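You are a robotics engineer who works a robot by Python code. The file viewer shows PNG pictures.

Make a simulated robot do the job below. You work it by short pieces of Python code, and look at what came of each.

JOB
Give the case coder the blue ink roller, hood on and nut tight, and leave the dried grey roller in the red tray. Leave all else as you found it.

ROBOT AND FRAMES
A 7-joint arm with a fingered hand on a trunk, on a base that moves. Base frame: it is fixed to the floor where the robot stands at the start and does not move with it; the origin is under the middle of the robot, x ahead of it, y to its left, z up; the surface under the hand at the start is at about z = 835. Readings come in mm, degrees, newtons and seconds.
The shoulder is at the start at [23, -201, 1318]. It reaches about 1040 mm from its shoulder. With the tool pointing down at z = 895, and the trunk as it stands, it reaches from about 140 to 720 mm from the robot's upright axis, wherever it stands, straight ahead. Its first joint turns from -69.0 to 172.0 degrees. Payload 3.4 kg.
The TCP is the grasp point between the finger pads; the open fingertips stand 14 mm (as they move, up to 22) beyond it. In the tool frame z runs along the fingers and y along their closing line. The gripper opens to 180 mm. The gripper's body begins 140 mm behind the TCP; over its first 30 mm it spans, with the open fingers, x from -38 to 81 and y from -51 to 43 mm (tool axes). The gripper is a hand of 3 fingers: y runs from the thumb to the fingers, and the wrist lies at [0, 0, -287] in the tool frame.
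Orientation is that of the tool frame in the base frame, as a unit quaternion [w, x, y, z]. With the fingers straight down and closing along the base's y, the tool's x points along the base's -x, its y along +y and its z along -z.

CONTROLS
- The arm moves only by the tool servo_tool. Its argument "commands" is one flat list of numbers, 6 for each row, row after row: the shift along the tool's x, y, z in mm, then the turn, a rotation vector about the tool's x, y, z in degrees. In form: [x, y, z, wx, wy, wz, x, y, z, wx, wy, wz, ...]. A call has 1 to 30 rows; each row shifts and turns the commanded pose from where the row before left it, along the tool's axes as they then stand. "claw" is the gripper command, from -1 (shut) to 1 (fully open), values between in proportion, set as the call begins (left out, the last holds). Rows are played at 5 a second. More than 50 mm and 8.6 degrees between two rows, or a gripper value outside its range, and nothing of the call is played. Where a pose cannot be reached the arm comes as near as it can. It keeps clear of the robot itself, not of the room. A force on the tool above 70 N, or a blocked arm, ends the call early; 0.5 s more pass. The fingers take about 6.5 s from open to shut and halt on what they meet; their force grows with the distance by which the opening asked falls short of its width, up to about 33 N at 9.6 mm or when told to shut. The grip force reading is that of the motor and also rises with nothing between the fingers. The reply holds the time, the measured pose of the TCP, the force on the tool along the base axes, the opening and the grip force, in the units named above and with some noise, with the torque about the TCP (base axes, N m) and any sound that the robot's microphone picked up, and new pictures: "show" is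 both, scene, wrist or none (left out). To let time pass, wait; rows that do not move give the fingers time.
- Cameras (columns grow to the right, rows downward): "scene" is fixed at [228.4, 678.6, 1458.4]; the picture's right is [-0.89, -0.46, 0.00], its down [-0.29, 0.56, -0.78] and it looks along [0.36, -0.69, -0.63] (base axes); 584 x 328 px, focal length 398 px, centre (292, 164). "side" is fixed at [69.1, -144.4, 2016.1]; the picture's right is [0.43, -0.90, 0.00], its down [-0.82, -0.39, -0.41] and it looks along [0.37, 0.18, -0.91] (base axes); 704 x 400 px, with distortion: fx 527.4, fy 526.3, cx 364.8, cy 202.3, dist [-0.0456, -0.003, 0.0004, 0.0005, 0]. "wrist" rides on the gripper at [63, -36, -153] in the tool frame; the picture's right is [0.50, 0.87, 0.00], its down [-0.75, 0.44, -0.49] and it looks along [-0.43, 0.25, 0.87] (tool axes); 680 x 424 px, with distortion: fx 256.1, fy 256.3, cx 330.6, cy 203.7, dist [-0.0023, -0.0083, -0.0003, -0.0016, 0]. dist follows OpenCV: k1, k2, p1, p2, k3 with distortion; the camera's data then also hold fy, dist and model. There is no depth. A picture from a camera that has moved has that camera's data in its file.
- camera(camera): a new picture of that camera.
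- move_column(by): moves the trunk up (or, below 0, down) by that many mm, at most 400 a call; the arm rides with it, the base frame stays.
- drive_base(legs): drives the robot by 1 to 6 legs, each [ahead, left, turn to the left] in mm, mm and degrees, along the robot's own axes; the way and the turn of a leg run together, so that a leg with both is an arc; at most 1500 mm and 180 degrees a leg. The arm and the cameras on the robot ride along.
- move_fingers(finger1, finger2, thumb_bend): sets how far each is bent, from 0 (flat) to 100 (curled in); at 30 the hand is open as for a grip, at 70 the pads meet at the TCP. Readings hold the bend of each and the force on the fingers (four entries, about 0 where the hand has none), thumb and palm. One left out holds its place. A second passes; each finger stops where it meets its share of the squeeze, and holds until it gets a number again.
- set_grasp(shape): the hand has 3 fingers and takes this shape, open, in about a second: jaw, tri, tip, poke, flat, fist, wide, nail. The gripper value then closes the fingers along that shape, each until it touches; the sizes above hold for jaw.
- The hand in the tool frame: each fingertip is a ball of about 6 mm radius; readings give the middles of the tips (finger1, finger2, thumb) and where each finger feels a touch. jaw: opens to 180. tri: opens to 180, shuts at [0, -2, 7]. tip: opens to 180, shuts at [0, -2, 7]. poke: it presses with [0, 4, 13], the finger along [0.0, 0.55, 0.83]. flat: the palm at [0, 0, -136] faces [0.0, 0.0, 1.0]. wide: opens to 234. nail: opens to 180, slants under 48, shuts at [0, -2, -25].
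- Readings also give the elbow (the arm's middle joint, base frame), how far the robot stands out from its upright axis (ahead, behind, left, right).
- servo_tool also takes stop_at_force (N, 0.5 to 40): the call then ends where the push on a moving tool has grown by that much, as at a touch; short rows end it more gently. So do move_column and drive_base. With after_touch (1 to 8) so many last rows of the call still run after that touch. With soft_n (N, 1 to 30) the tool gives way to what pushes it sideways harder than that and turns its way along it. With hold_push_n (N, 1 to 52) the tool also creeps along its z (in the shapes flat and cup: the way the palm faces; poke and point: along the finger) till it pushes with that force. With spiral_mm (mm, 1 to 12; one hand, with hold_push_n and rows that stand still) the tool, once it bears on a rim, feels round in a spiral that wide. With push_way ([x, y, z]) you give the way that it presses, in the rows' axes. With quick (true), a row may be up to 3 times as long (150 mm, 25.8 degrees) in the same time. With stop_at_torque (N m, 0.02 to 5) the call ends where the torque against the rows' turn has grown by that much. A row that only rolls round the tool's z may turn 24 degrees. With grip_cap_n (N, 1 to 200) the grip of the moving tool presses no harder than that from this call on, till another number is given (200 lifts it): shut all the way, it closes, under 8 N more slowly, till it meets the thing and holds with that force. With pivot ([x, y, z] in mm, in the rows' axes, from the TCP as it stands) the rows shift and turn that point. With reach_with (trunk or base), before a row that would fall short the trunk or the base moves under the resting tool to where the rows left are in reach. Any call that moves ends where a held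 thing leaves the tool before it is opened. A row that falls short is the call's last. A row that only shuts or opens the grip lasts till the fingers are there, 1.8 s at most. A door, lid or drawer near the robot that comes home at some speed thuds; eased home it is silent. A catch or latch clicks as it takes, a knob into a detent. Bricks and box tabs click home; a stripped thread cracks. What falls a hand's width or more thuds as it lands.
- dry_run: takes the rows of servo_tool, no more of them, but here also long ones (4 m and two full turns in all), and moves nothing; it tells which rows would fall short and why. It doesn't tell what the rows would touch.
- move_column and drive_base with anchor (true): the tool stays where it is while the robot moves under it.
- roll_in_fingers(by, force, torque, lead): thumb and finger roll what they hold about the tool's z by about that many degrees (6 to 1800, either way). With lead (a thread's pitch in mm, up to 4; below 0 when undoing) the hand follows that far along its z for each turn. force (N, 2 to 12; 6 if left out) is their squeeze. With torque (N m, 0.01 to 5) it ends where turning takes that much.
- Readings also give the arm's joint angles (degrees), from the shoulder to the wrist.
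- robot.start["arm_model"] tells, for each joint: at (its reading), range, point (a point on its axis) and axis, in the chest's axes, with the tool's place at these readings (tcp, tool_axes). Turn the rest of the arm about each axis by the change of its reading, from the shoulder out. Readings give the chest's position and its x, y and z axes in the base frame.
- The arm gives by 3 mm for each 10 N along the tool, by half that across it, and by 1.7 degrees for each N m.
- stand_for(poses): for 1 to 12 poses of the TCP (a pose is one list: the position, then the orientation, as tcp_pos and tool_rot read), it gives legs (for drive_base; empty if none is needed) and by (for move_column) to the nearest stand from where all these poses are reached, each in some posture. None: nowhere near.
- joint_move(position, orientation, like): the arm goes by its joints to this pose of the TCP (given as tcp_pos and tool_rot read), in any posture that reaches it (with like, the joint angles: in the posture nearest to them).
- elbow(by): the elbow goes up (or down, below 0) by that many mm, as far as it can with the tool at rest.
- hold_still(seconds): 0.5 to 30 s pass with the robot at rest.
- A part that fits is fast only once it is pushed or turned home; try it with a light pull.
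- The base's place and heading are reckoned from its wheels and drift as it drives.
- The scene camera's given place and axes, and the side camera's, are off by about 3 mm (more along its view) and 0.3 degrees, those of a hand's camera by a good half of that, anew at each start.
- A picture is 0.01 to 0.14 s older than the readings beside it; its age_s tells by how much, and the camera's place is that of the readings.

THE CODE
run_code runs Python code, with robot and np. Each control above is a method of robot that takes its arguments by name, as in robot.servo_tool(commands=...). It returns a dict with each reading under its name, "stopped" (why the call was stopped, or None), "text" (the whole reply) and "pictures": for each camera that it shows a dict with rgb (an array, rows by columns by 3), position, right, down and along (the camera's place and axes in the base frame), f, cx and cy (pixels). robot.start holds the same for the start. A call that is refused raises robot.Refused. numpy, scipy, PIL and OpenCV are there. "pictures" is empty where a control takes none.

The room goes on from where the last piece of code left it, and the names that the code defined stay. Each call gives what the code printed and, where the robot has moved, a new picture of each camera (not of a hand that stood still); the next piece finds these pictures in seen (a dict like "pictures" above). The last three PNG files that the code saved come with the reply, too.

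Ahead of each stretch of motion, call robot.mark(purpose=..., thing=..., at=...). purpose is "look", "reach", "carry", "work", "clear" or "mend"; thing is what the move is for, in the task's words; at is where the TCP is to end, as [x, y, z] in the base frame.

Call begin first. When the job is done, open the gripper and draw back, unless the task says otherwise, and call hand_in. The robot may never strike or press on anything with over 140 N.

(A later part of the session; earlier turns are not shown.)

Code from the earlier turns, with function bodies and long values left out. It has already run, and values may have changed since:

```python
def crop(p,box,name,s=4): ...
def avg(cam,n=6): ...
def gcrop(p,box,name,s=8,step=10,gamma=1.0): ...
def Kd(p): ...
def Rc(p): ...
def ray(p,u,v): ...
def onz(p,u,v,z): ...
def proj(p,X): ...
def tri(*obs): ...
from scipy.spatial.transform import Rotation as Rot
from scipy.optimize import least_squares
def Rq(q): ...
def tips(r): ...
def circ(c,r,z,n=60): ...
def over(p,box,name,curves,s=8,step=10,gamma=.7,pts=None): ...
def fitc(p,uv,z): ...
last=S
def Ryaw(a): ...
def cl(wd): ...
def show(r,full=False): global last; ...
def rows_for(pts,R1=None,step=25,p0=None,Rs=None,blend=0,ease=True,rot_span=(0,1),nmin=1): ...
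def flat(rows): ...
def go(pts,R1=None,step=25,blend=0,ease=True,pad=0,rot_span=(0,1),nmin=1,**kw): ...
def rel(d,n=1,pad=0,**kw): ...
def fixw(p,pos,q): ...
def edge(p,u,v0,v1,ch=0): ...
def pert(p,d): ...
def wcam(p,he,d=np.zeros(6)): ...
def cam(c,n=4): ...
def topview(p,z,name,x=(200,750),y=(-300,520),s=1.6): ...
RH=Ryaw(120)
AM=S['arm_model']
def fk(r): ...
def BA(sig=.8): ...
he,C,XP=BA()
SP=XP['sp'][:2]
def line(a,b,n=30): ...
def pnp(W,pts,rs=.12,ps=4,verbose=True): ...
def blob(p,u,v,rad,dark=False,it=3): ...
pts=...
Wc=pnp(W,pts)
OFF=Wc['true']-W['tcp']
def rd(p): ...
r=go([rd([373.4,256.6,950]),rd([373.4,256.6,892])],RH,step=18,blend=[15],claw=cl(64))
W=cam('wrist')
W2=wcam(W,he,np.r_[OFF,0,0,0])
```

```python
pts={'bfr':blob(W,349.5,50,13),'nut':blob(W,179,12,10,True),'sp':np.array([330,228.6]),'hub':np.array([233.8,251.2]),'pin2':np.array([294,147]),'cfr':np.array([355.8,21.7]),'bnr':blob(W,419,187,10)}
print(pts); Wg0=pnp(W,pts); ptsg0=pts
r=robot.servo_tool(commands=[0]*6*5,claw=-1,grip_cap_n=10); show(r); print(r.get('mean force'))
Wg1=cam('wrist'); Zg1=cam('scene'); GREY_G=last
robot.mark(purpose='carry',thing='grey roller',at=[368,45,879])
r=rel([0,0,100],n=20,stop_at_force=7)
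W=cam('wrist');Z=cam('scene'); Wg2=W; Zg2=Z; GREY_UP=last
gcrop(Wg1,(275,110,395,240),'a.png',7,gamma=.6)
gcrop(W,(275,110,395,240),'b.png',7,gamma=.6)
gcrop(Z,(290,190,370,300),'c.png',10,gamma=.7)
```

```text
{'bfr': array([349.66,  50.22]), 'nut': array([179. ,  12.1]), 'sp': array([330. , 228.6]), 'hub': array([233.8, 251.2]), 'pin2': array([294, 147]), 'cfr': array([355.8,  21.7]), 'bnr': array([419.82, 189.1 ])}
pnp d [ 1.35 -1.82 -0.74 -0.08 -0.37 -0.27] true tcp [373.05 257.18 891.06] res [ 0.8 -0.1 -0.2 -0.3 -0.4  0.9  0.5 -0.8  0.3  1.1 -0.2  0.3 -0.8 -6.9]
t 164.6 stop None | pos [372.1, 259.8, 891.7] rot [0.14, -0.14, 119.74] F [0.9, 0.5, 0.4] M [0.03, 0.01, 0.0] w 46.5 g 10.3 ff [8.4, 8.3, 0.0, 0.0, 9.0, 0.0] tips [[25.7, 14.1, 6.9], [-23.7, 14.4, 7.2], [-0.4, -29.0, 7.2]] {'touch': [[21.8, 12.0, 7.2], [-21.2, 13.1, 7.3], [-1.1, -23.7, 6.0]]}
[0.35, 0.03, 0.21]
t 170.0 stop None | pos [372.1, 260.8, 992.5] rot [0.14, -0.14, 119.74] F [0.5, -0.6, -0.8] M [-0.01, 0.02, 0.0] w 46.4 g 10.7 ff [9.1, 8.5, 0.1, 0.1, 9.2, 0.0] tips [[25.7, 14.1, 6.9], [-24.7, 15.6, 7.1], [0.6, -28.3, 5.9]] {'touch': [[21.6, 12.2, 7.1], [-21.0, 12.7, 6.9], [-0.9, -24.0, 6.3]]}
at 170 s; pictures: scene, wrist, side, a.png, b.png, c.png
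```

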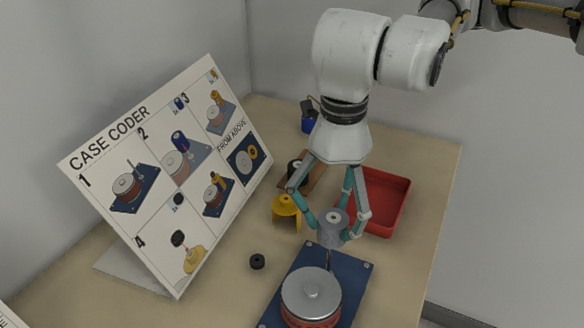

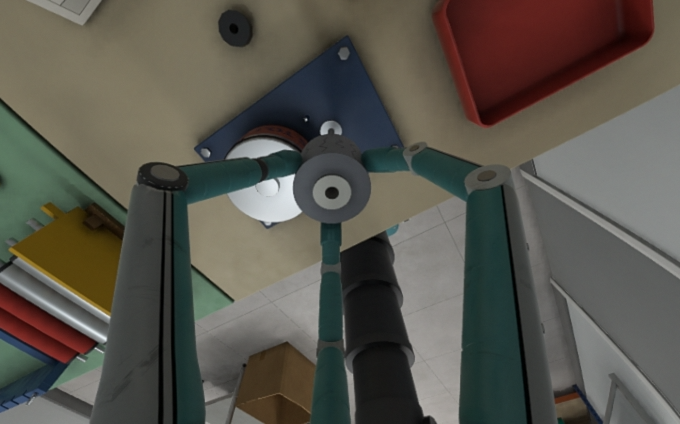

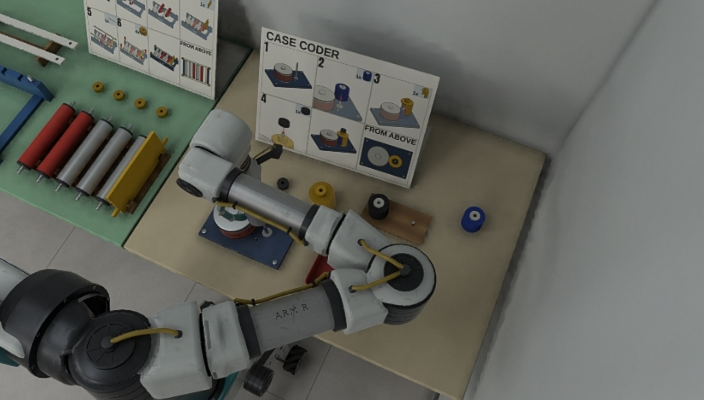

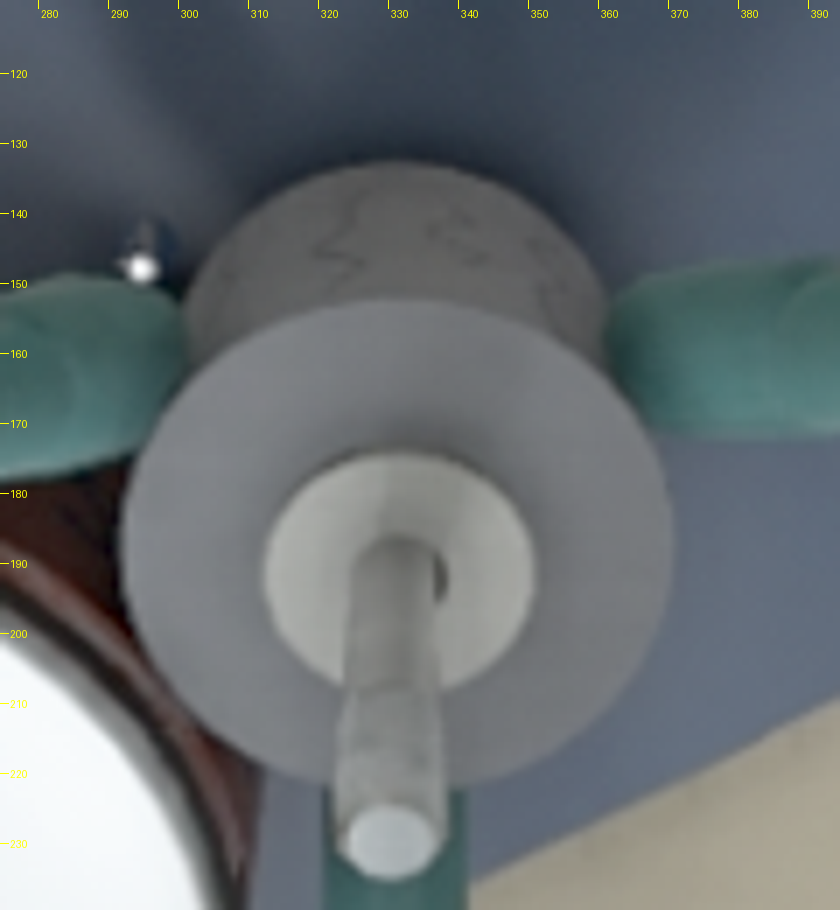

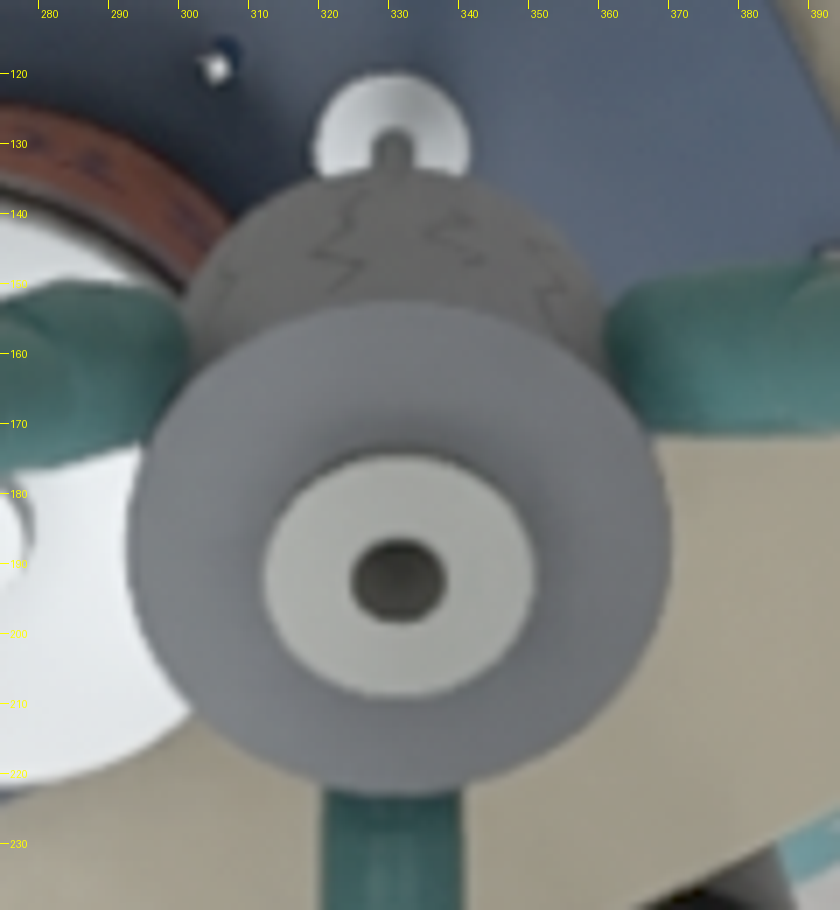

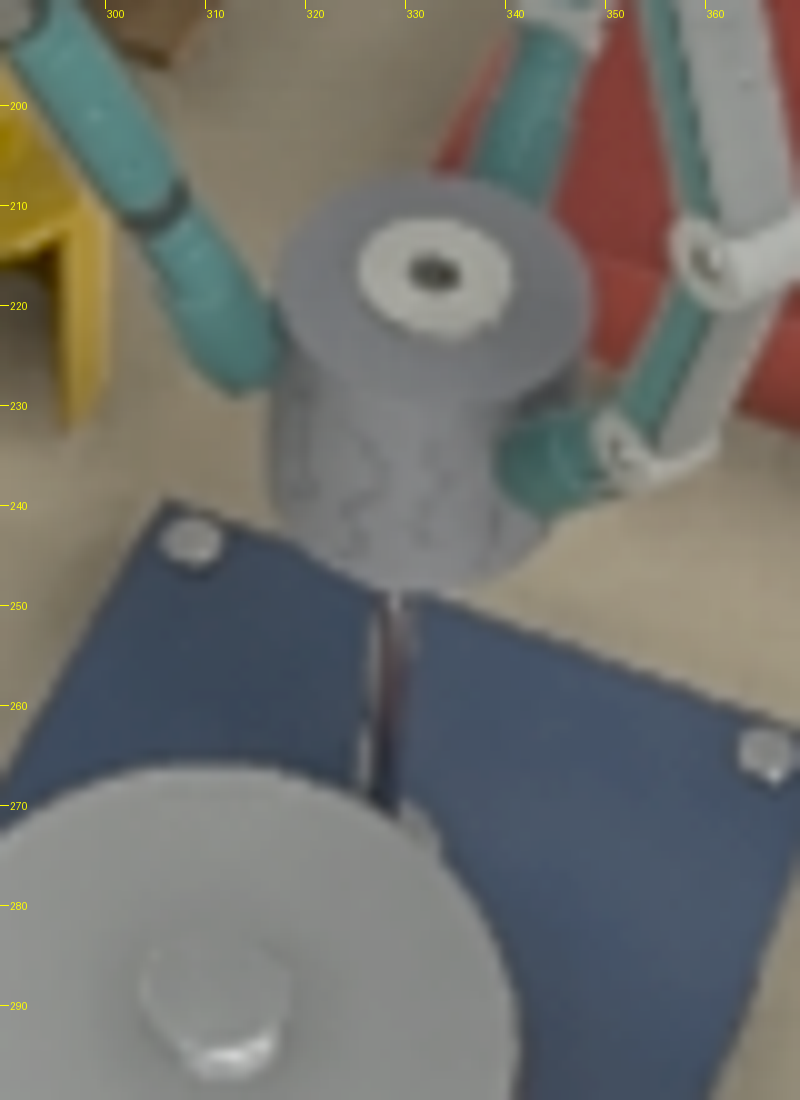

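```python
def elb(q):
    p=np.array(AM['point'][3])
    for i in range(2,-1,-1):
        a=np.array(AM['axis'][i]);a/=np.linalg.norm(a); Q=Rot.from_rotvec(a*(q[i]-AM['at'][i]),degrees=True).as_matrix(); o=np.array(AM['point'][i]); p=o+Q@(p-o)
    return np.array(last['chest position'])+np.array(last['chest axes']).T@p
def ik(p,R,q0,ez):
    def f(q):
        a,b=fk(q); return np.r_[a-p,5*Rot.from_matrix(b@R.T).as_rotvec(degrees=True),.05*(elb(q)[2]-ez)]
    return least_squares(f,q0).x
q=np.array(last['joint angles']); print(elb(q),last['elbow'],last['stands out'])
for p,y in [([390,170,995],105),([372,60,960],80),([372,60,878],80),([372,60,950],80),([450,-10,960],65),([530,-90,960],50),([609,-171,950],30),([609,-171,876],30)]:
    o=[]
    for ez in (1180,1240,1300):
        q=ik(np.array(p),Ryaw(y),q,ez); o.append(elb(q).round())
    print(p,o,q.round())
```

```text
[ 274.88  -96.45 1260.37] [273.2, -88.9, 1261.4] [471.0, 286.0, 254.0, 552.0]
[390, 170, 995] [array([ 199., -128., 1180.]), array([ 204., -146., 1240.]), array([ 210., -151., 1300.])] [  86.   63.  -92.  140.   84.  -88. -119.]
[372, 60, 960] [array([  94., -172., 1180.]), array([ 100., -188., 1240.]), array([ 110., -194., 1300.])] [  83.   79.  -96.  138.   79.  -82. -110.]
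[372, 60, 878] [array([  88., -173., 1180.]), array([ 109., -186., 1240.]), array([ 134., -186., 1300.])] [  90.   75. -119.  134.   69.  -70. -108.]
[372, 60, 950] [array([  92., -172., 1180.]), array([ 100., -188., 1240.]), array([ 112., -193., 1300.])] [  84.   79.  -99.  138.   78.  -81. -110.]
[450, -10, 960] [array([ 122., -164., 1180.]), array([ 124., -182., 1240.]), array([ 131., -187., 1300.])] [  84.   76.  -94.  121.   83.  -82. -110.]
[530, -90, 960] [array([ 172., -144., 1180.]), array([ 169., -164., 1240.]), array([ 174., -170., 1300.])] [  86.   69.  -94.   98.   87.  -82. -112.]
[609, -171, 950] [array([ 256.,  -85., 1180.]), array([ 244., -118., 1240.]), array([ 249., -124., 1300.])] [  88.   56.  -99.   65.   93.  -80. -112.]
[609, -171, 876] [array([ 250.,  -91., 1180.]), array([ 254., -111., 1240.]), array([ 274., -103., 1300.])] [  90.   51. -118.   59.  105.  -66. -115.]
at 170 s; pictures: none, as the robot has not moved
```

```python
OFF=np.array([1.6,-2.4,-0.4])
robot.mark(purpose='carry',thing='grey roller',at=[368,55,878])
r=go([rd([392,170,1003]),rd([368,55,990]),rd([368,55,888])],Ryaw(80),step=30,blend=[40,50])
print(r['elbow'],r['stands out'],r['joint angles'])
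if r['stopped'] is None:
    r=rel([0,0,-18],n=9,stop_at_force=2.5)
W=cam('wrist');Z=cam('scene')
gcrop(Z,(320,140,430,250),'a.png',8,gamma=.7)
```

```text
t 173.5 stop None | pos [367.4, 56.4, 889.4] rot [-0.25, -0.12, 80.18] F [0.2, -0.1, -0.3] M [-0.01, 0.0, 0.01] w 45.3 g 9.8 ff [8.5, 8.8, 0.0, 0.0, 8.3, 0.0] tips [[25.7, 15.2, 7.0], [-24.9, 13.9, 7.3], [0.9, -27.7, 6.7]] {'touch': [[21.5, 12.6, 7.3], [-20.4, 12.4, 7.1], [-1.5, -23.9, 6.8]]}
[108.8, -185.2, 1267.6] [458.0, 287.0, 254.0, 649.0] [63.5, 77.8, -88.3, 135.8, 67.4, -77.3, -110.0]
t 175.4 stop stopped in row 7: the force on the tool changed by as much as was asked; the commanded pose now lies on the row's line, as far along as the tool got | pos [366.5, 55.5, 879.4] rot [-0.12, -0.25, 80.18] F [0.5, -1.0, -0.9] M [-0.02, 0.0, 0.01] w 45.3 g 9.3 ff [8.5, 8.4, 0.0, 0.0, 8.5, 0.0] tips [[24.6, 14.1, 6.6], [-24.9, 13.9, 7.3], [0.9, -27.7, 6.7]] {'touch': [[22.5, 11.6, 7.5], [-20.2, 13.6, 6.2], [-1.5, -23.3, 7.0]]}
at 175 s; pictures: scene, wrist, side, a.png
```

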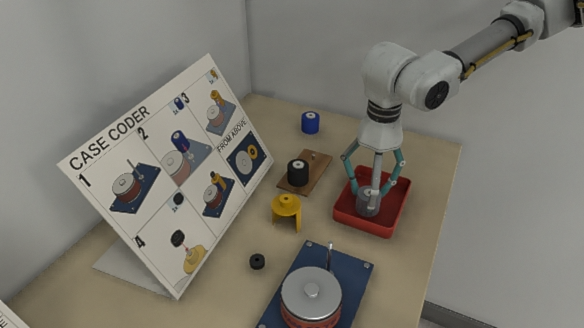

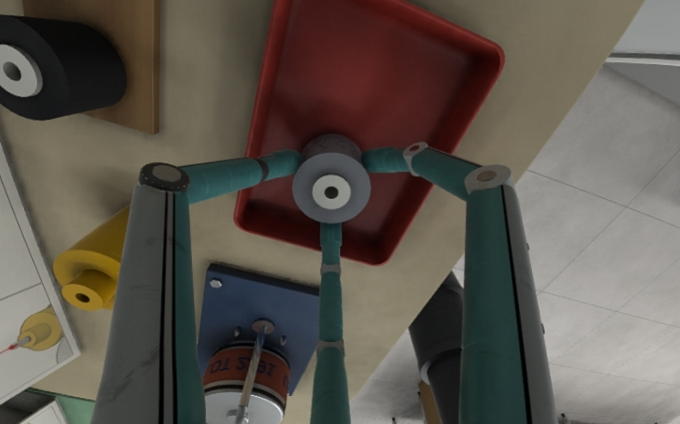

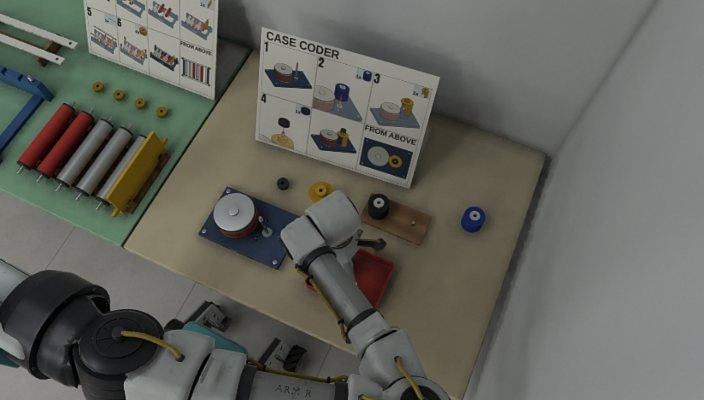

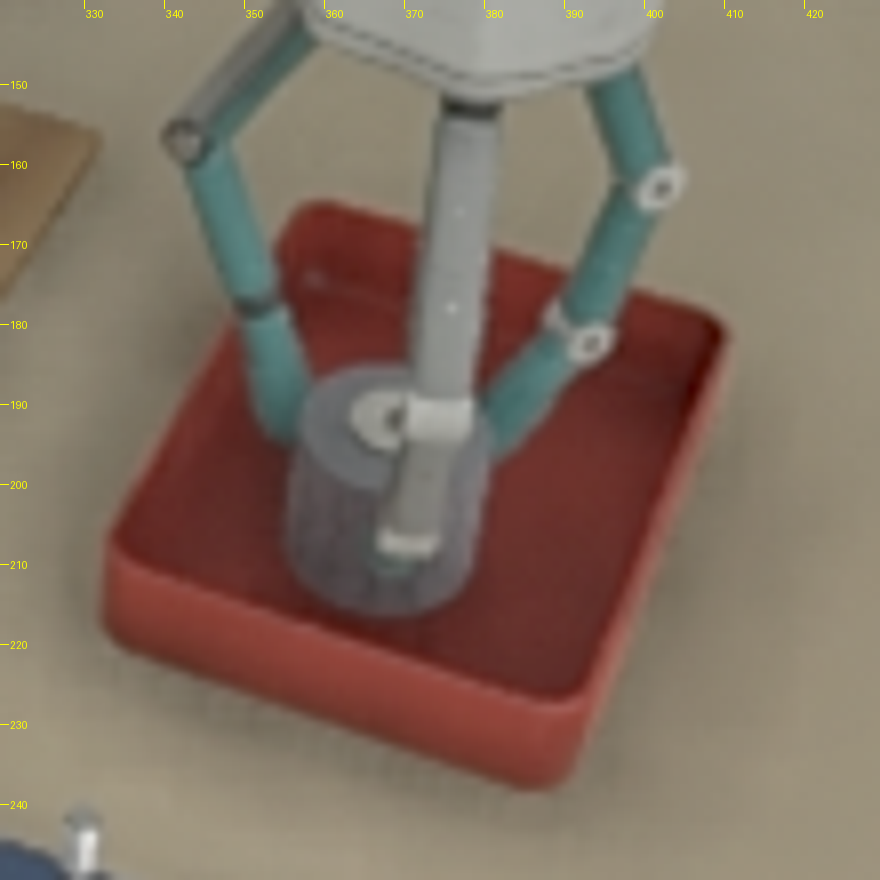

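```python
robot.mark(purpose='clear',thing='grey roller',at=[368,55,940])
r=robot.servo_tool(commands=[0]*6,claw=cl(64)); show(r)
RB=Ryaw(25)
robot.mark(purpose='reach',thing='blue ink roller',at=[609,-171,875])
P=[[366.8,56,955],rd([609,-171,955]),rd([609,-171,912])]
print(robot.dry_run(commands=flat(rows_for(P+[rd([609,-171,874])],RB,32,blend=[35,30,0],rot_span=(.12,.85))))['text'])
r=go(P,RB,step=32,blend=[35,30],rot_span=(.12,.9),claw=cl(74))
print(r['elbow'],r['stands out'],r['joint angles'])
W=cam('wrist');Z=cam('scene');D=cam('side')
W2=wcam(W,he,np.r_[OFF,0,0,0]); B=XP['blue']
over(W2,(275,90,395,220),'a.png',[circ(B,25,882.5),circ(B,12,885.5),circ(B,25,838.5)],8,gamma=.6)
gcrop(Z,(270,70,420,240),'b.png',6,gamma=.7)
```

```text
t 176.6 stop None | pos [366.6, 55.4, 879.7] rot [-0.37, -0.25, 80.18] F [0.3, 0.4, 0.7] M [0.02, 0.0, -0.02] w 63.4 g 0.1 ff [0.0, 0.1, 0.0, 0.0, 0.0, 0.1] tips [[33.3, 18.9, 7.1], [-32.2, 19.7, 6.8], [0.3, -37.7, 7.1]] {}
every row is in reach
fingertips at the last pose, as now bent (base frame): [[570.0, -164.0, 866.0], [629.0, -137.0, 866.0], [624.0, -202.0, 866.0]]
t 181.1 stop None | pos [607.6, -169.1, 910.9] rot [-0.12, 0.46, 24.82] F [-0.4, 0.1, -0.4] M [0.05, 0.02, 0.01] w 73.5 g 0.0 ff [0.0, 0.0, 0.1, 0.0, 0.0, 0.1] tips [[36.8, 22.0, 6.8], [-36.4, 22.3, 6.5], [-0.3, -42.7, 7.1]] {}
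[244.1, -117.7, 1254.3] [675.0, 287.0, 254.0, 633.0] [73.6, 55.7, -79.8, 65.3, 82.5, -82.9, -105.9]
at 181 s; pictures: scene, wrist, side, a.png, b.png
```

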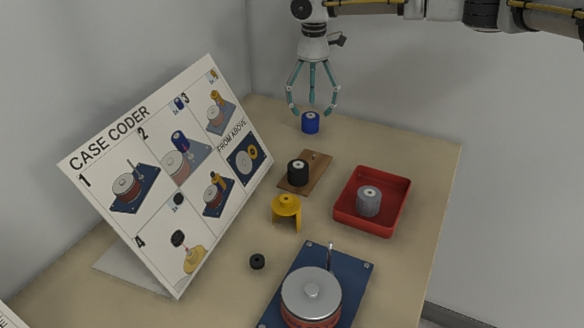

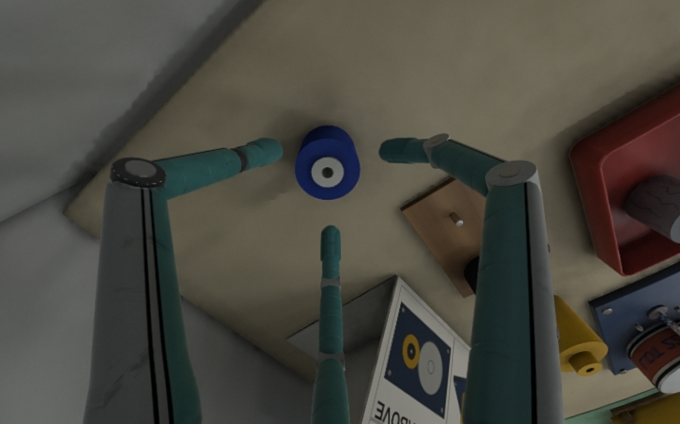

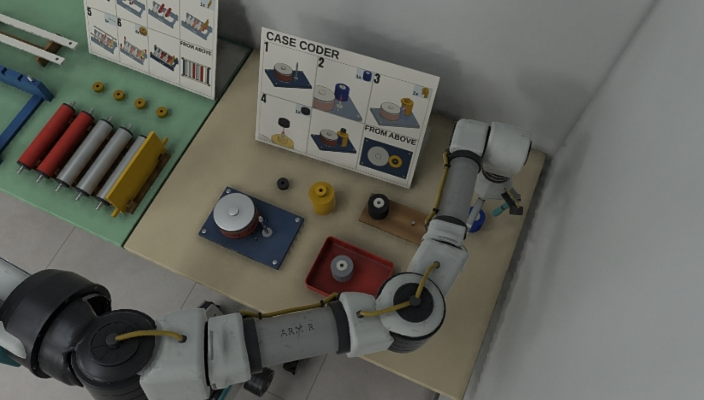

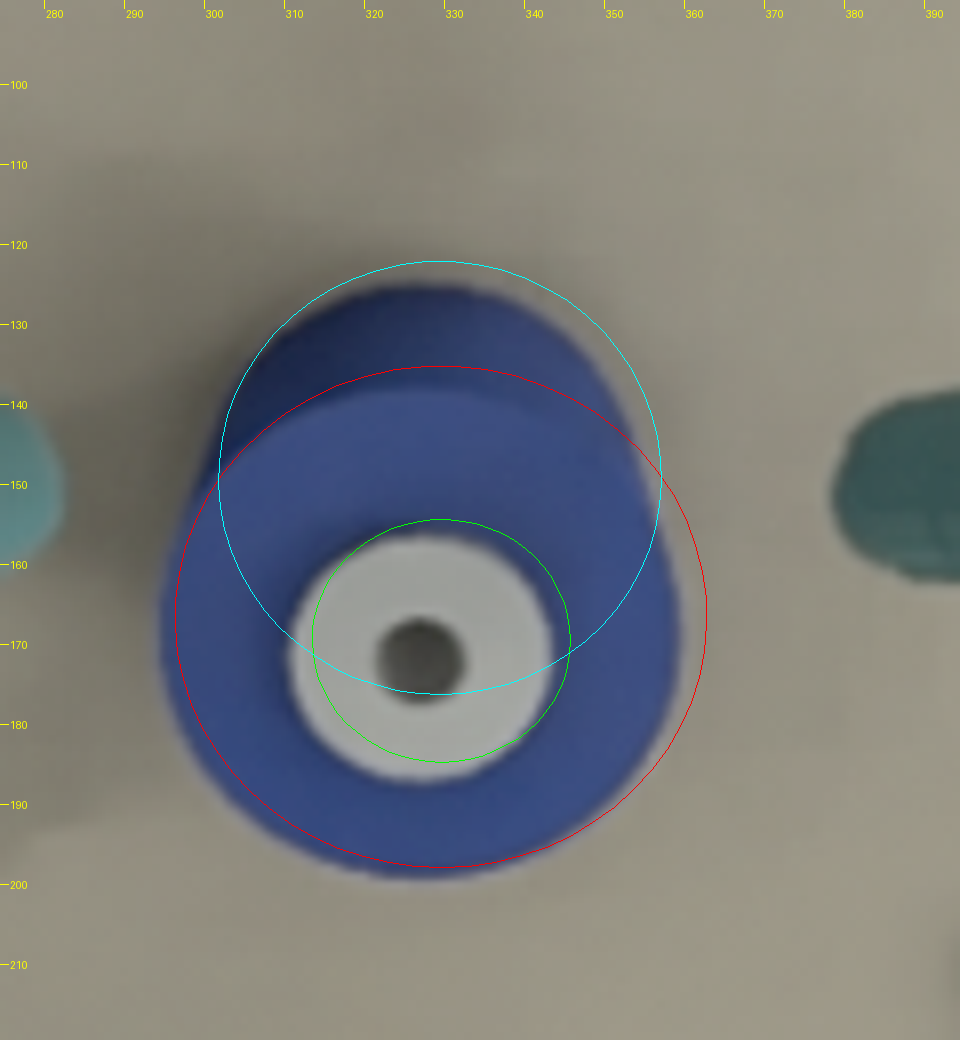

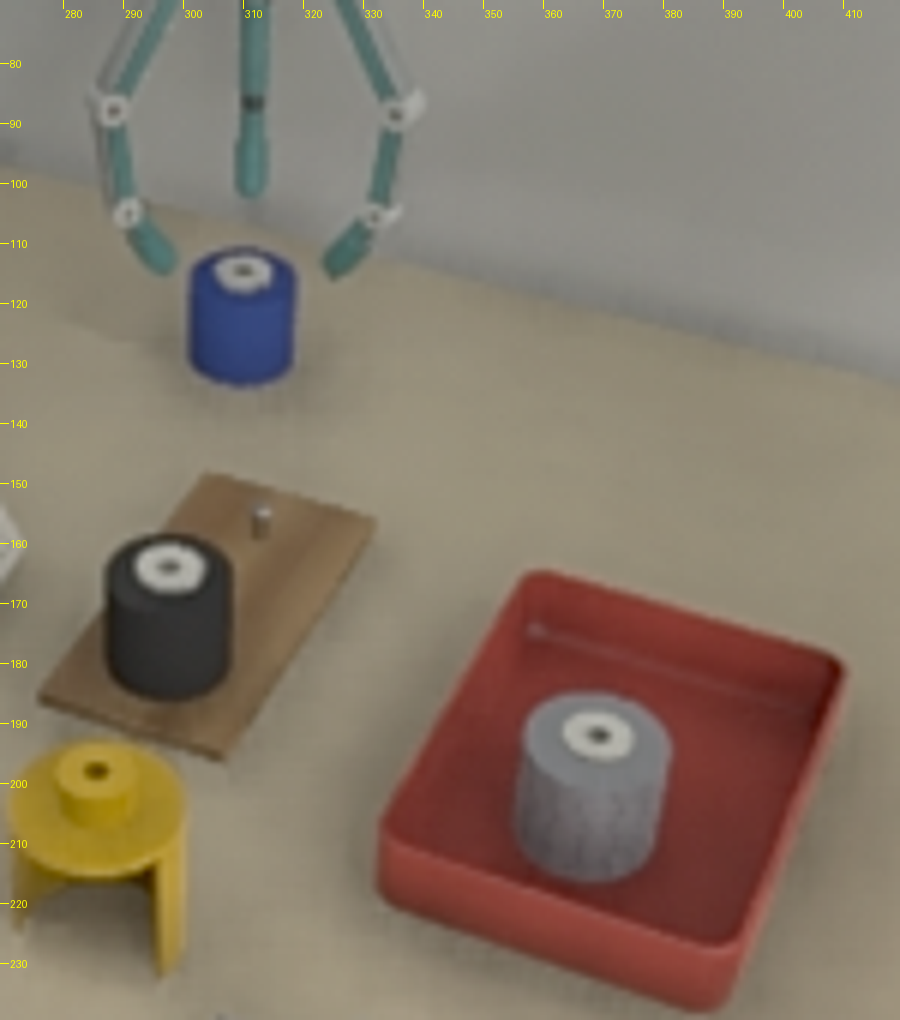

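```python
b=onz(W,327.1,172,886); print(b)
r=go([[b[0],b[1],875]],RB,step=14,claw=cl(60),pad=1)
W=cam('wrist'); h=blob(W,330.5,191,10,True); print(h, 'grey ref',blob(Wg2,331.5,192.4,10,True))
gcrop(W,(275,110,395,240),'a.png',7,gamma=.6)
```

```text
[ 610.09 -168.85  886.  ]
t 182.8 stop None | pos [610.6, -166.8, 874.4] rot [0.0, 0.0, 24.82] F [-0.5, 0.9, 0.0] M [-0.02, 0.01, -0.02] w 58.7 g 0.1 ff [0.0, 0.1, 0.1, 0.1, 0.1, 0.0] tips [[30.8, 18.0, 6.6], [-31.9, 18.3, 6.7], [-0.3, -36.0, 7.6]] {}
[329.01 190.66] grey ref [331.5  192.49]
at 183 s; pictures: scene, wrist, side, a.png
```

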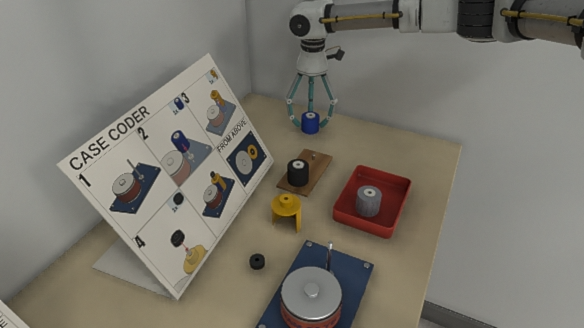

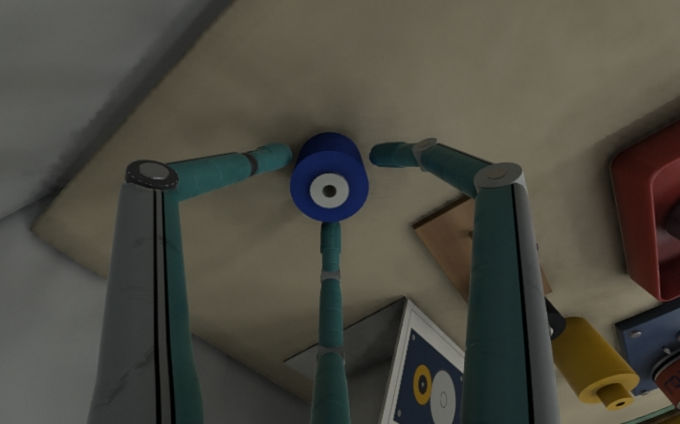

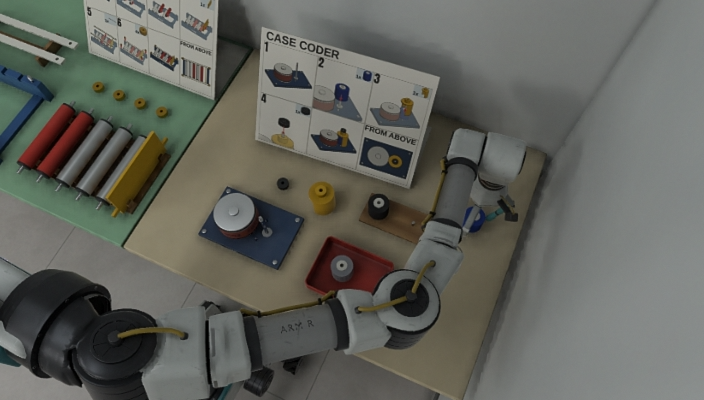

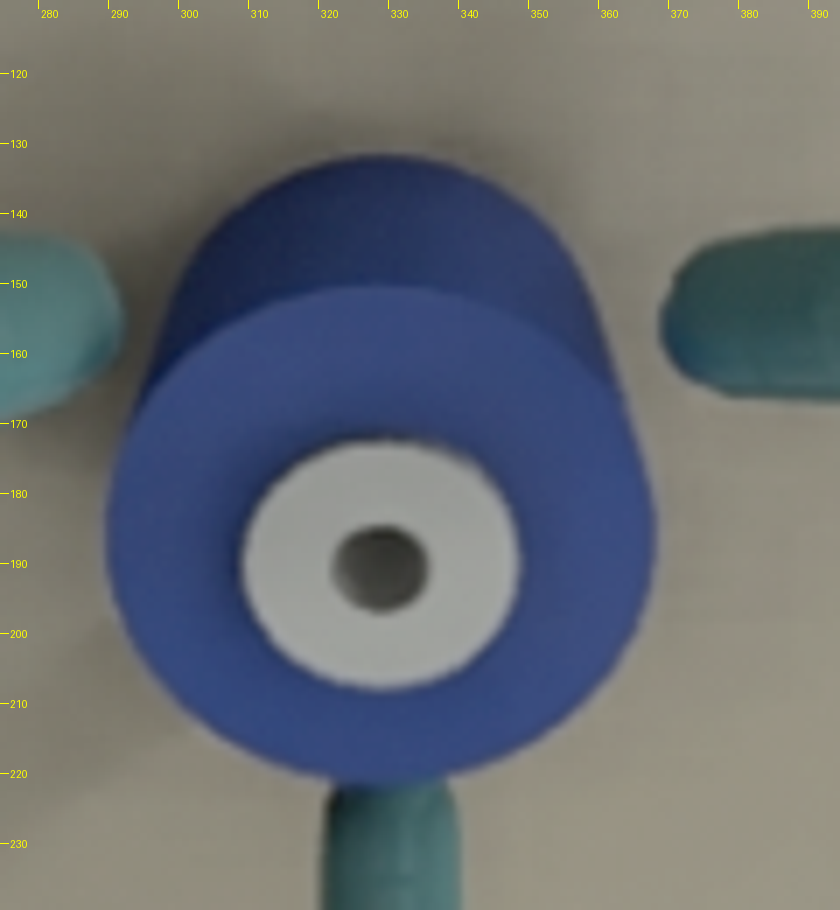

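```python
r=robot.servo_tool(commands=[0]*6*4,claw=-1,grip_cap_n=10); show(r)
Wb1=cam('wrist'); print(blob(Wb1,330.5,191,10,True)); BLUE_G=last
assert min(r['finger forces'][0],r['finger forces'][1],r['finger forces'][4])>4
robot.mark(purpose='carry',thing='blue ink roller',at=[373.4,256.6,892])
p=np.array(last['tcp_pos'])
r=go([[p[0],p[1],985],rd([373.4,256.6,1020]),rd([373.4,256.6,992])],RH,step=32,blend=[60,22],rot_span=(.06,.92))
print(r['elbow'],r['stands out'],r['joint angles'])
W=cam('wrist',6);Z=cam('scene',6)
W2=wcam(W,he,np.r_[OFF,0,0,0])
over(W2,(180,0,420,240),'a.png',[circ(SP,12,853)],5,gamma=.6,pts=np.array([XP[k] for k in XP if k!='blue']))
gcrop(W,(275,110,395,240),'b.png',7,gamma=.6)
gcrop(Z,(290,190,370,300),'c.png',10,gamma=.7)
```

```text
t 184.6 stop None | pos [610.2, -167.0, 874.5] rot [0.0, 0.0, 24.82] F [-0.5, 0.5, -0.2] M [0.02, -0.02, 0.02] w 43.1 g 9.7 ff [9.4, 9.5, 0.0, 0.1, 10.1, 0.0] tips [[25.4, 15.7, 6.5], [-24.5, 14.6, 6.3], [0.5, -26.0, 7.0]] {'touch': [[22.4, 13.3, 6.3], [-21.6, 13.2, 7.4], [0.5, -22.6, 7.5]]}
[334.21 193.68]
t 191.3 stop None | pos [368.1, 258.1, 994.1] rot [0.0, -0.55, 120.25] F [-0.4, -0.3, -1.1] M [-0.03, -0.03, -0.02] w 43.6 g 9.6 ff [9.9, 9.8, 0.0, 0.0, 9.9, 0.0] tips [[25.4, 15.7, 6.5], [-24.2, 13.9, 7.4], [0.5, -26.0, 7.0]] {'touch': [[22.1, 13.3, 6.8], [-21.2, 12.5, 7.0], [0.7, -22.1, 7.4]]}
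[271.0, -92.8, 1258.1] [468.0, 286.0, 254.0, 555.0] [76.5, 50.6, -82.9, 142.7, 81.3, -94.6, -119.4]
at 191 s; pictures: scene, wrist, side, a.png, b.png, c.png
```

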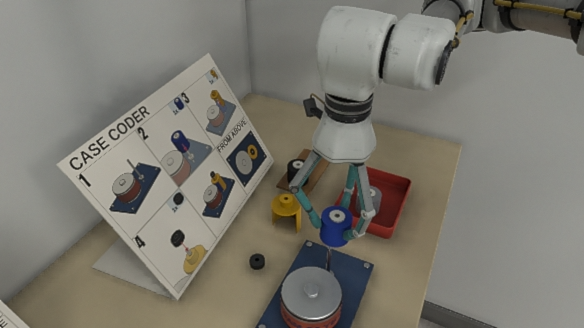

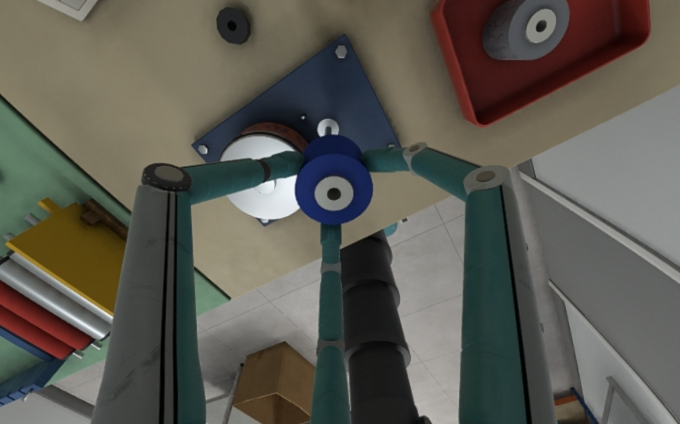

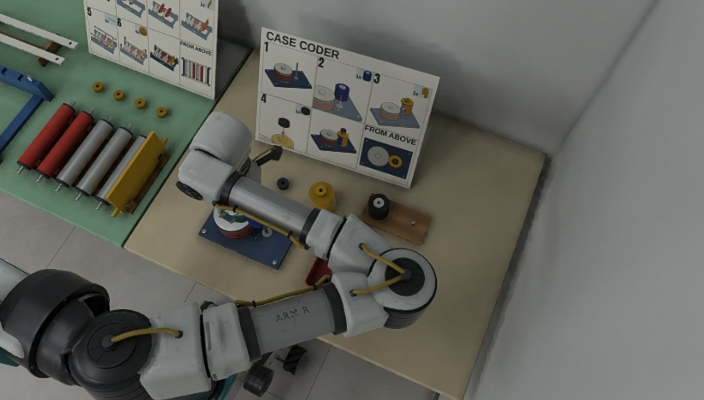

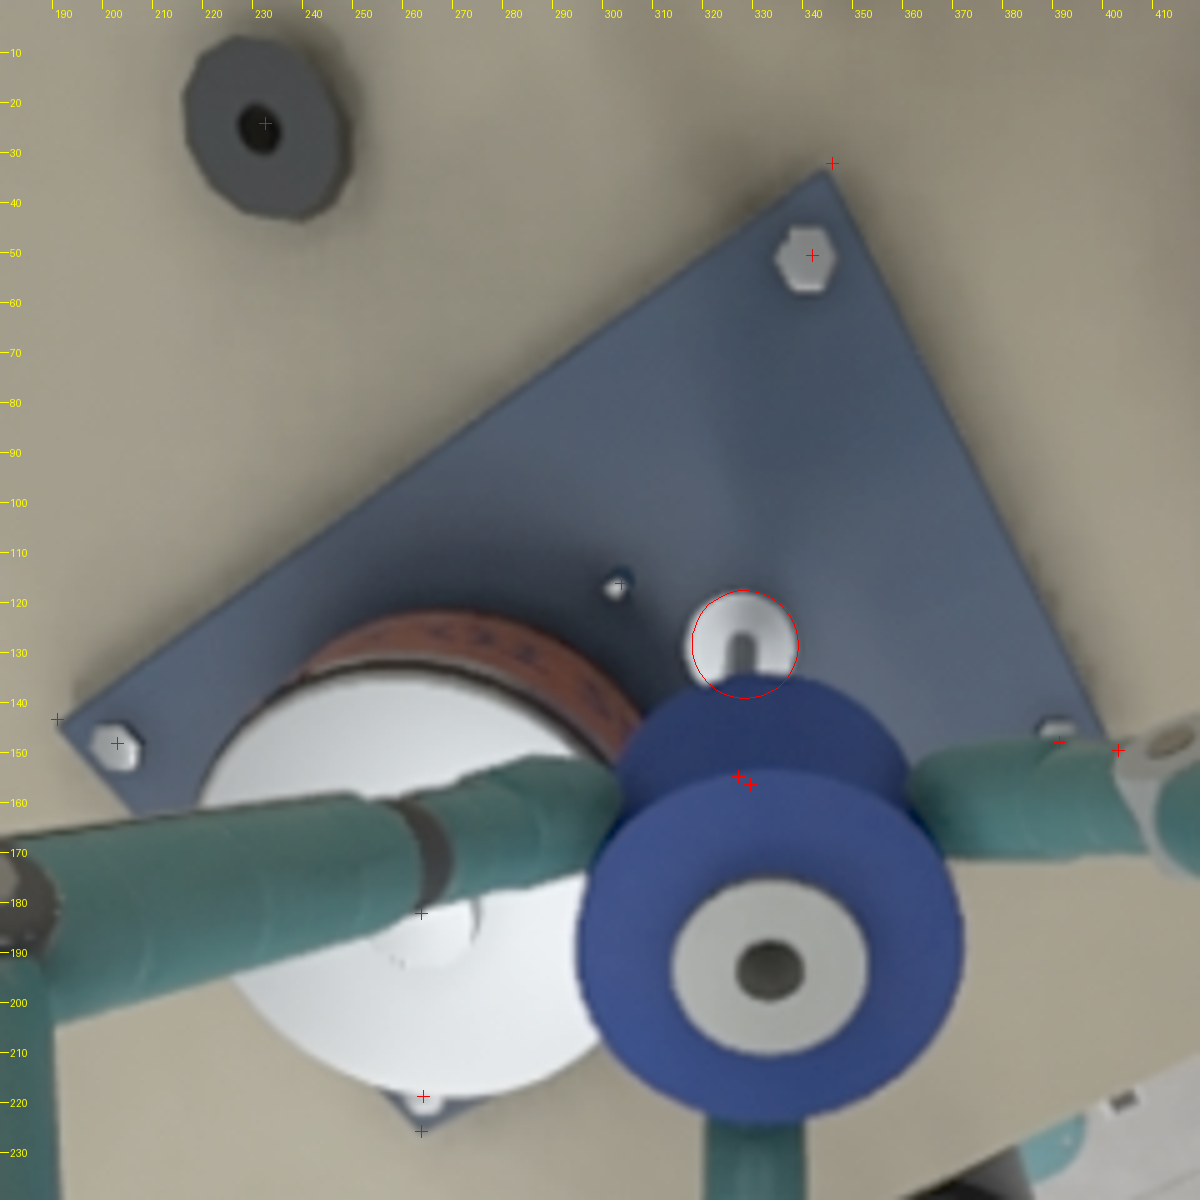

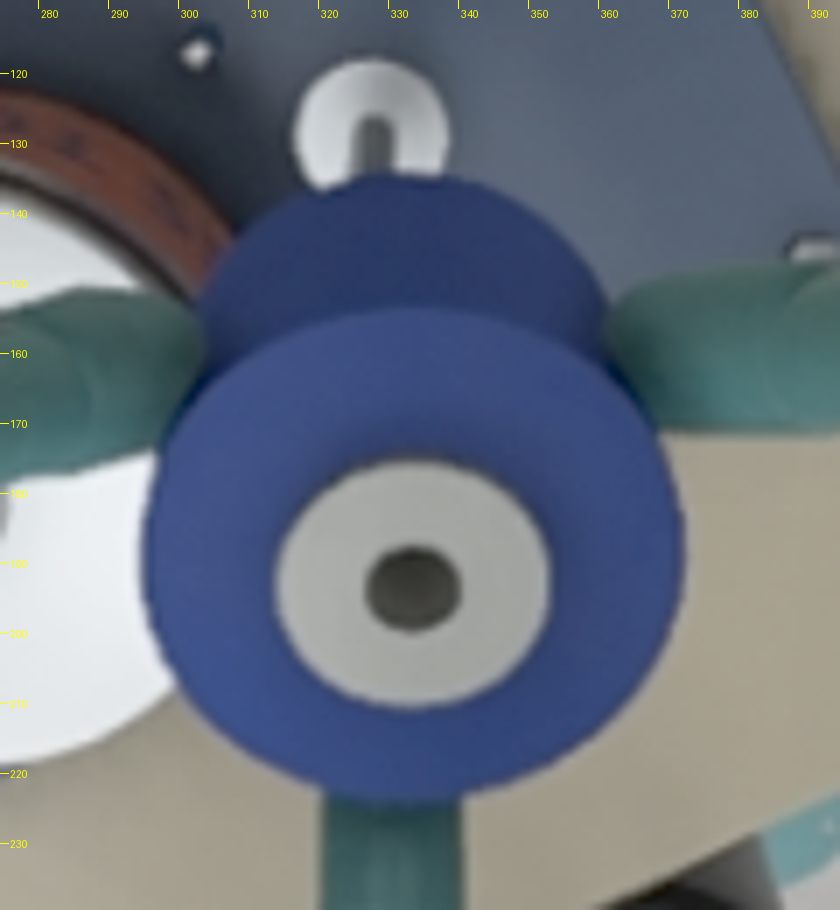

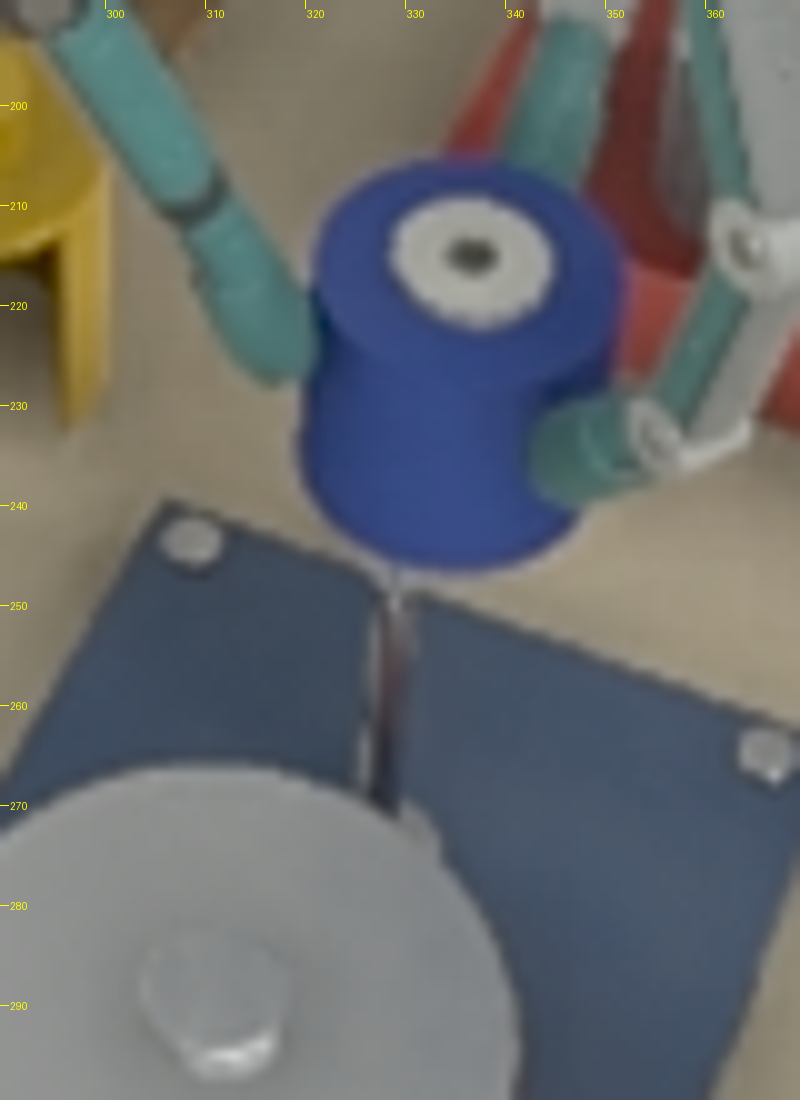

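```python
from scipy.ndimage import map_coordinates, gaussian_filter
def edges(p,P,ctr,win=3.0,minc=6):
    img=p['rgb'].astype(float); uv=proj(p,P)
    t=np.gradient(uv,axis=0); nrm=np.c_[t[:,1],-t[:,0]]; nrm/=np.linalg.norm(nrm,axis=1)[:,None]
    s=np.arange(-win,win+.01,.1); out=[];ok=[]
    for a,n in zip(uv,nrm):
        def samp(o):
            q=a+np.outer(s+o,n); return np.stack([map_coordinates(img[...,c],[q[:,1],q[:,0]],order=1) for c in range(3)],1)
        g=np.linalg.norm(samp(.7)-samp(-.7),axis=1); i=g.argmax(); m=(np.abs(s-s[i])<1.0); ww=np.clip(g[m]-.6*g[i],0,None)
        out.append(a+n*(s[m]*ww).sum()/(ww.sum()+1e-9)); ok.append(g[i]>minc and 3<i<len(s)-4)
    return np.array(out),nrm,np.array(ok)
def body(x,r,dz,az):
    a=np.radians(az); L=np.c_[r*np.cos(a),r*np.sin(a),np.full(len(a),dz)]
    return x[:3]+L@Rot.from_rotvec([x[3],x[4],0],degrees=True).as_matrix().T
def fitbody(x0,feats,sig=(10,10,3,3,3),wins=(4,2.5,2),rs=.25):
    x0=np.array(x0,float); keys=sorted({(f[1]) for f in feats}); x=np.r_[x0,np.zeros(len(keys))]
    for win in wins:
        E=[edges(p,body(x,r+x[5+keys.index(r)],dz,az),None,win) for p,r,dz,az in feats]
        def f(x):
            res=[(x[:5]-x0)/sig,x[5:]/rs]
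            for (p,r,dz,az),(e,n,ok) in zip(feats,E):
                res.append((((proj(p,body(x,r+x[5+keys.index(r)],dz,az))-e)*n).sum(1)/.5)[ok])
            return np.concatenate(res)
        s=least_squares(f,x,loss='soft_l1'); x=s.x
    print('fit',x[:5],'dr',dict(zip(keys,x[5:].round(2).tolist())),'rms',np.sqrt(np.mean(s.fun**2)).round(2),len(s.fun)); return x[:5]
full=np.arange(0,360,12.)
def arc(a,b,n=20): return np.linspace(a,b,n)
XP['col']=np.r_[SP,853]
def collar(W2):
    x=fitbody(np.r_[SP,853,0,0],[(W2,12,0,arc(-140,80))],sig=(10,10,.01,.01,.01)); return proj(W2,x[:3])[0]
def autopnp(W,keys=('bfr','nut','bfl','col'),extra={}):
    W2=wcam(W,he,np.r_[OFF,0,0,0]); pts={}
    for k in keys:
        u,v=proj(W2,XP[k])[0]; sc_=256/((XP[k]-W2['position'])@W2['along'])
        if k=='col': pts['ocol']=collar(W2); XP['ocol']=XP['col']
        elif k=='nut': pts[k]=blob(W,u,v,7*sc_,True,5)
        else: pts[k]=blob(W,u,v,8.3*sc_,False,5)
    pts.update(extra); print({k:np.round(v,2).tolist() for k,v in pts.items()})
    return pnp(W,pts,rs=.2)
def rollerfit(Wc,Z):
    x0=np.r_[Wc['true']+[0,0,11],0,0]
    fw=[(Wc,12,0,full),(Wc,4.3,0,full),(Wc,24.7,-3,full),(Wc,24.7,-47,arc(-85,25))]
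    xw=fitbody(x0,fw,sig=(10,10,1,3,3))
    fz=[(Z,12,0,arc(190,390)),(Z,24.7,-3,arc(200,380)),(Z,24.7,-47,arc(35,150))]
    xb=fitbody(xw,fw+fz,wins=(2.5,2,1.5))
    for x in (xw,xb): print(' bottom hole',body(x,0,-50,[0])[0],'err to spindle',body(x,0,-50,[0])[0]-XP['sp'])
    return xb,fw,fz
print('GREY'); Wc=autopnp(Wg2); rollerfit(Wc,Zg2)
print('BLUE'); Wc=autopnp(W); x,fw,fz=rollerfit(Wc,Z)
over(Wc,(275,110,395,240),'a.png',[body(x,r,dz,az) for p,r,dz,az in fw]+[circ(SP,12,853)],7,gamma=.6)
over(Z,(290,190,370,300),'b.png',[body(x,r,dz,az) for p,r,dz,az in fz]+[line(XP['col'],XP['sp'])],10,gamma=.6)
```

```text
GREY
fit [373.51 257.89 853.    -0.    -0.  ] dr {12: 0.09} rms 0.23 26
{'bfr': [343.49, 53.06], 'nut': [233.37, 28.23], 'bfl': [204.75, 153.02], 'ocol': [330.55, 131.12]}
pnp d [ 1.52 -3.25 -0.95 -0.18  0.01 -0.22] true tcp [373.62 257.55 991.55] res [-0.2  0.1 -0.3  0.1  0.5 -1.2  0.2  0.4]
fit [ 372.45  256.93 1002.48    0.33   -0.4 ] dr {4.3: -0.0, 12: -0.08, 24.7: 0.04} rms 0.3 114
fit [ 372.05  257.14 1001.63    0.08   -0.38] dr {4.3: 0.03, 12: 0.0, 24.7: 0.21} rms 0.47 172
 bottom hole [372.81 257.22 952.48] err to spindle [-0.57  0.64  9.4 ]
 bottom hole [372.37 257.21 951.64] err to spindle [-1.    0.63  8.55]
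BLUE
fit [373.31 257.7  853.    -0.    -0.  ] dr {12: 0.09} rms 0.15 26
{'bfr': [340.76, 51.5], 'nut': [231.44, 25.43], 'bfl': [202.1, 149.91], 'ocol': [327.71, 129.18]}
pnp d [ 1.82 -3.09 -0.56 -0.22 -0.   -0.18] true tcp [369.92 255.01 993.54] res [ 0.1 -0.1 -0.5  0.2  0.7 -1.4 -0.1  0.8]
fit [ 367.6   253.52 1004.93    0.91   -0.96] dr {4.3: 0.03, 12: 0.05, 24.7: 0.09} rms 0.25 118
fit [ 367.57  253.51 1004.93    0.75   -0.89] dr {4.3: 0.03, 12: 0.06, 24.7: 0.07} rms 0.48 178
 bottom hole [368.44 254.31 954.95] err to spindle [-4.93 -2.26 11.86]
 bottom hole [368.34 254.17 954.94] err to spindle [-5.03 -2.41 11.86]
at 191 s; pictures: a.png, b.png
```

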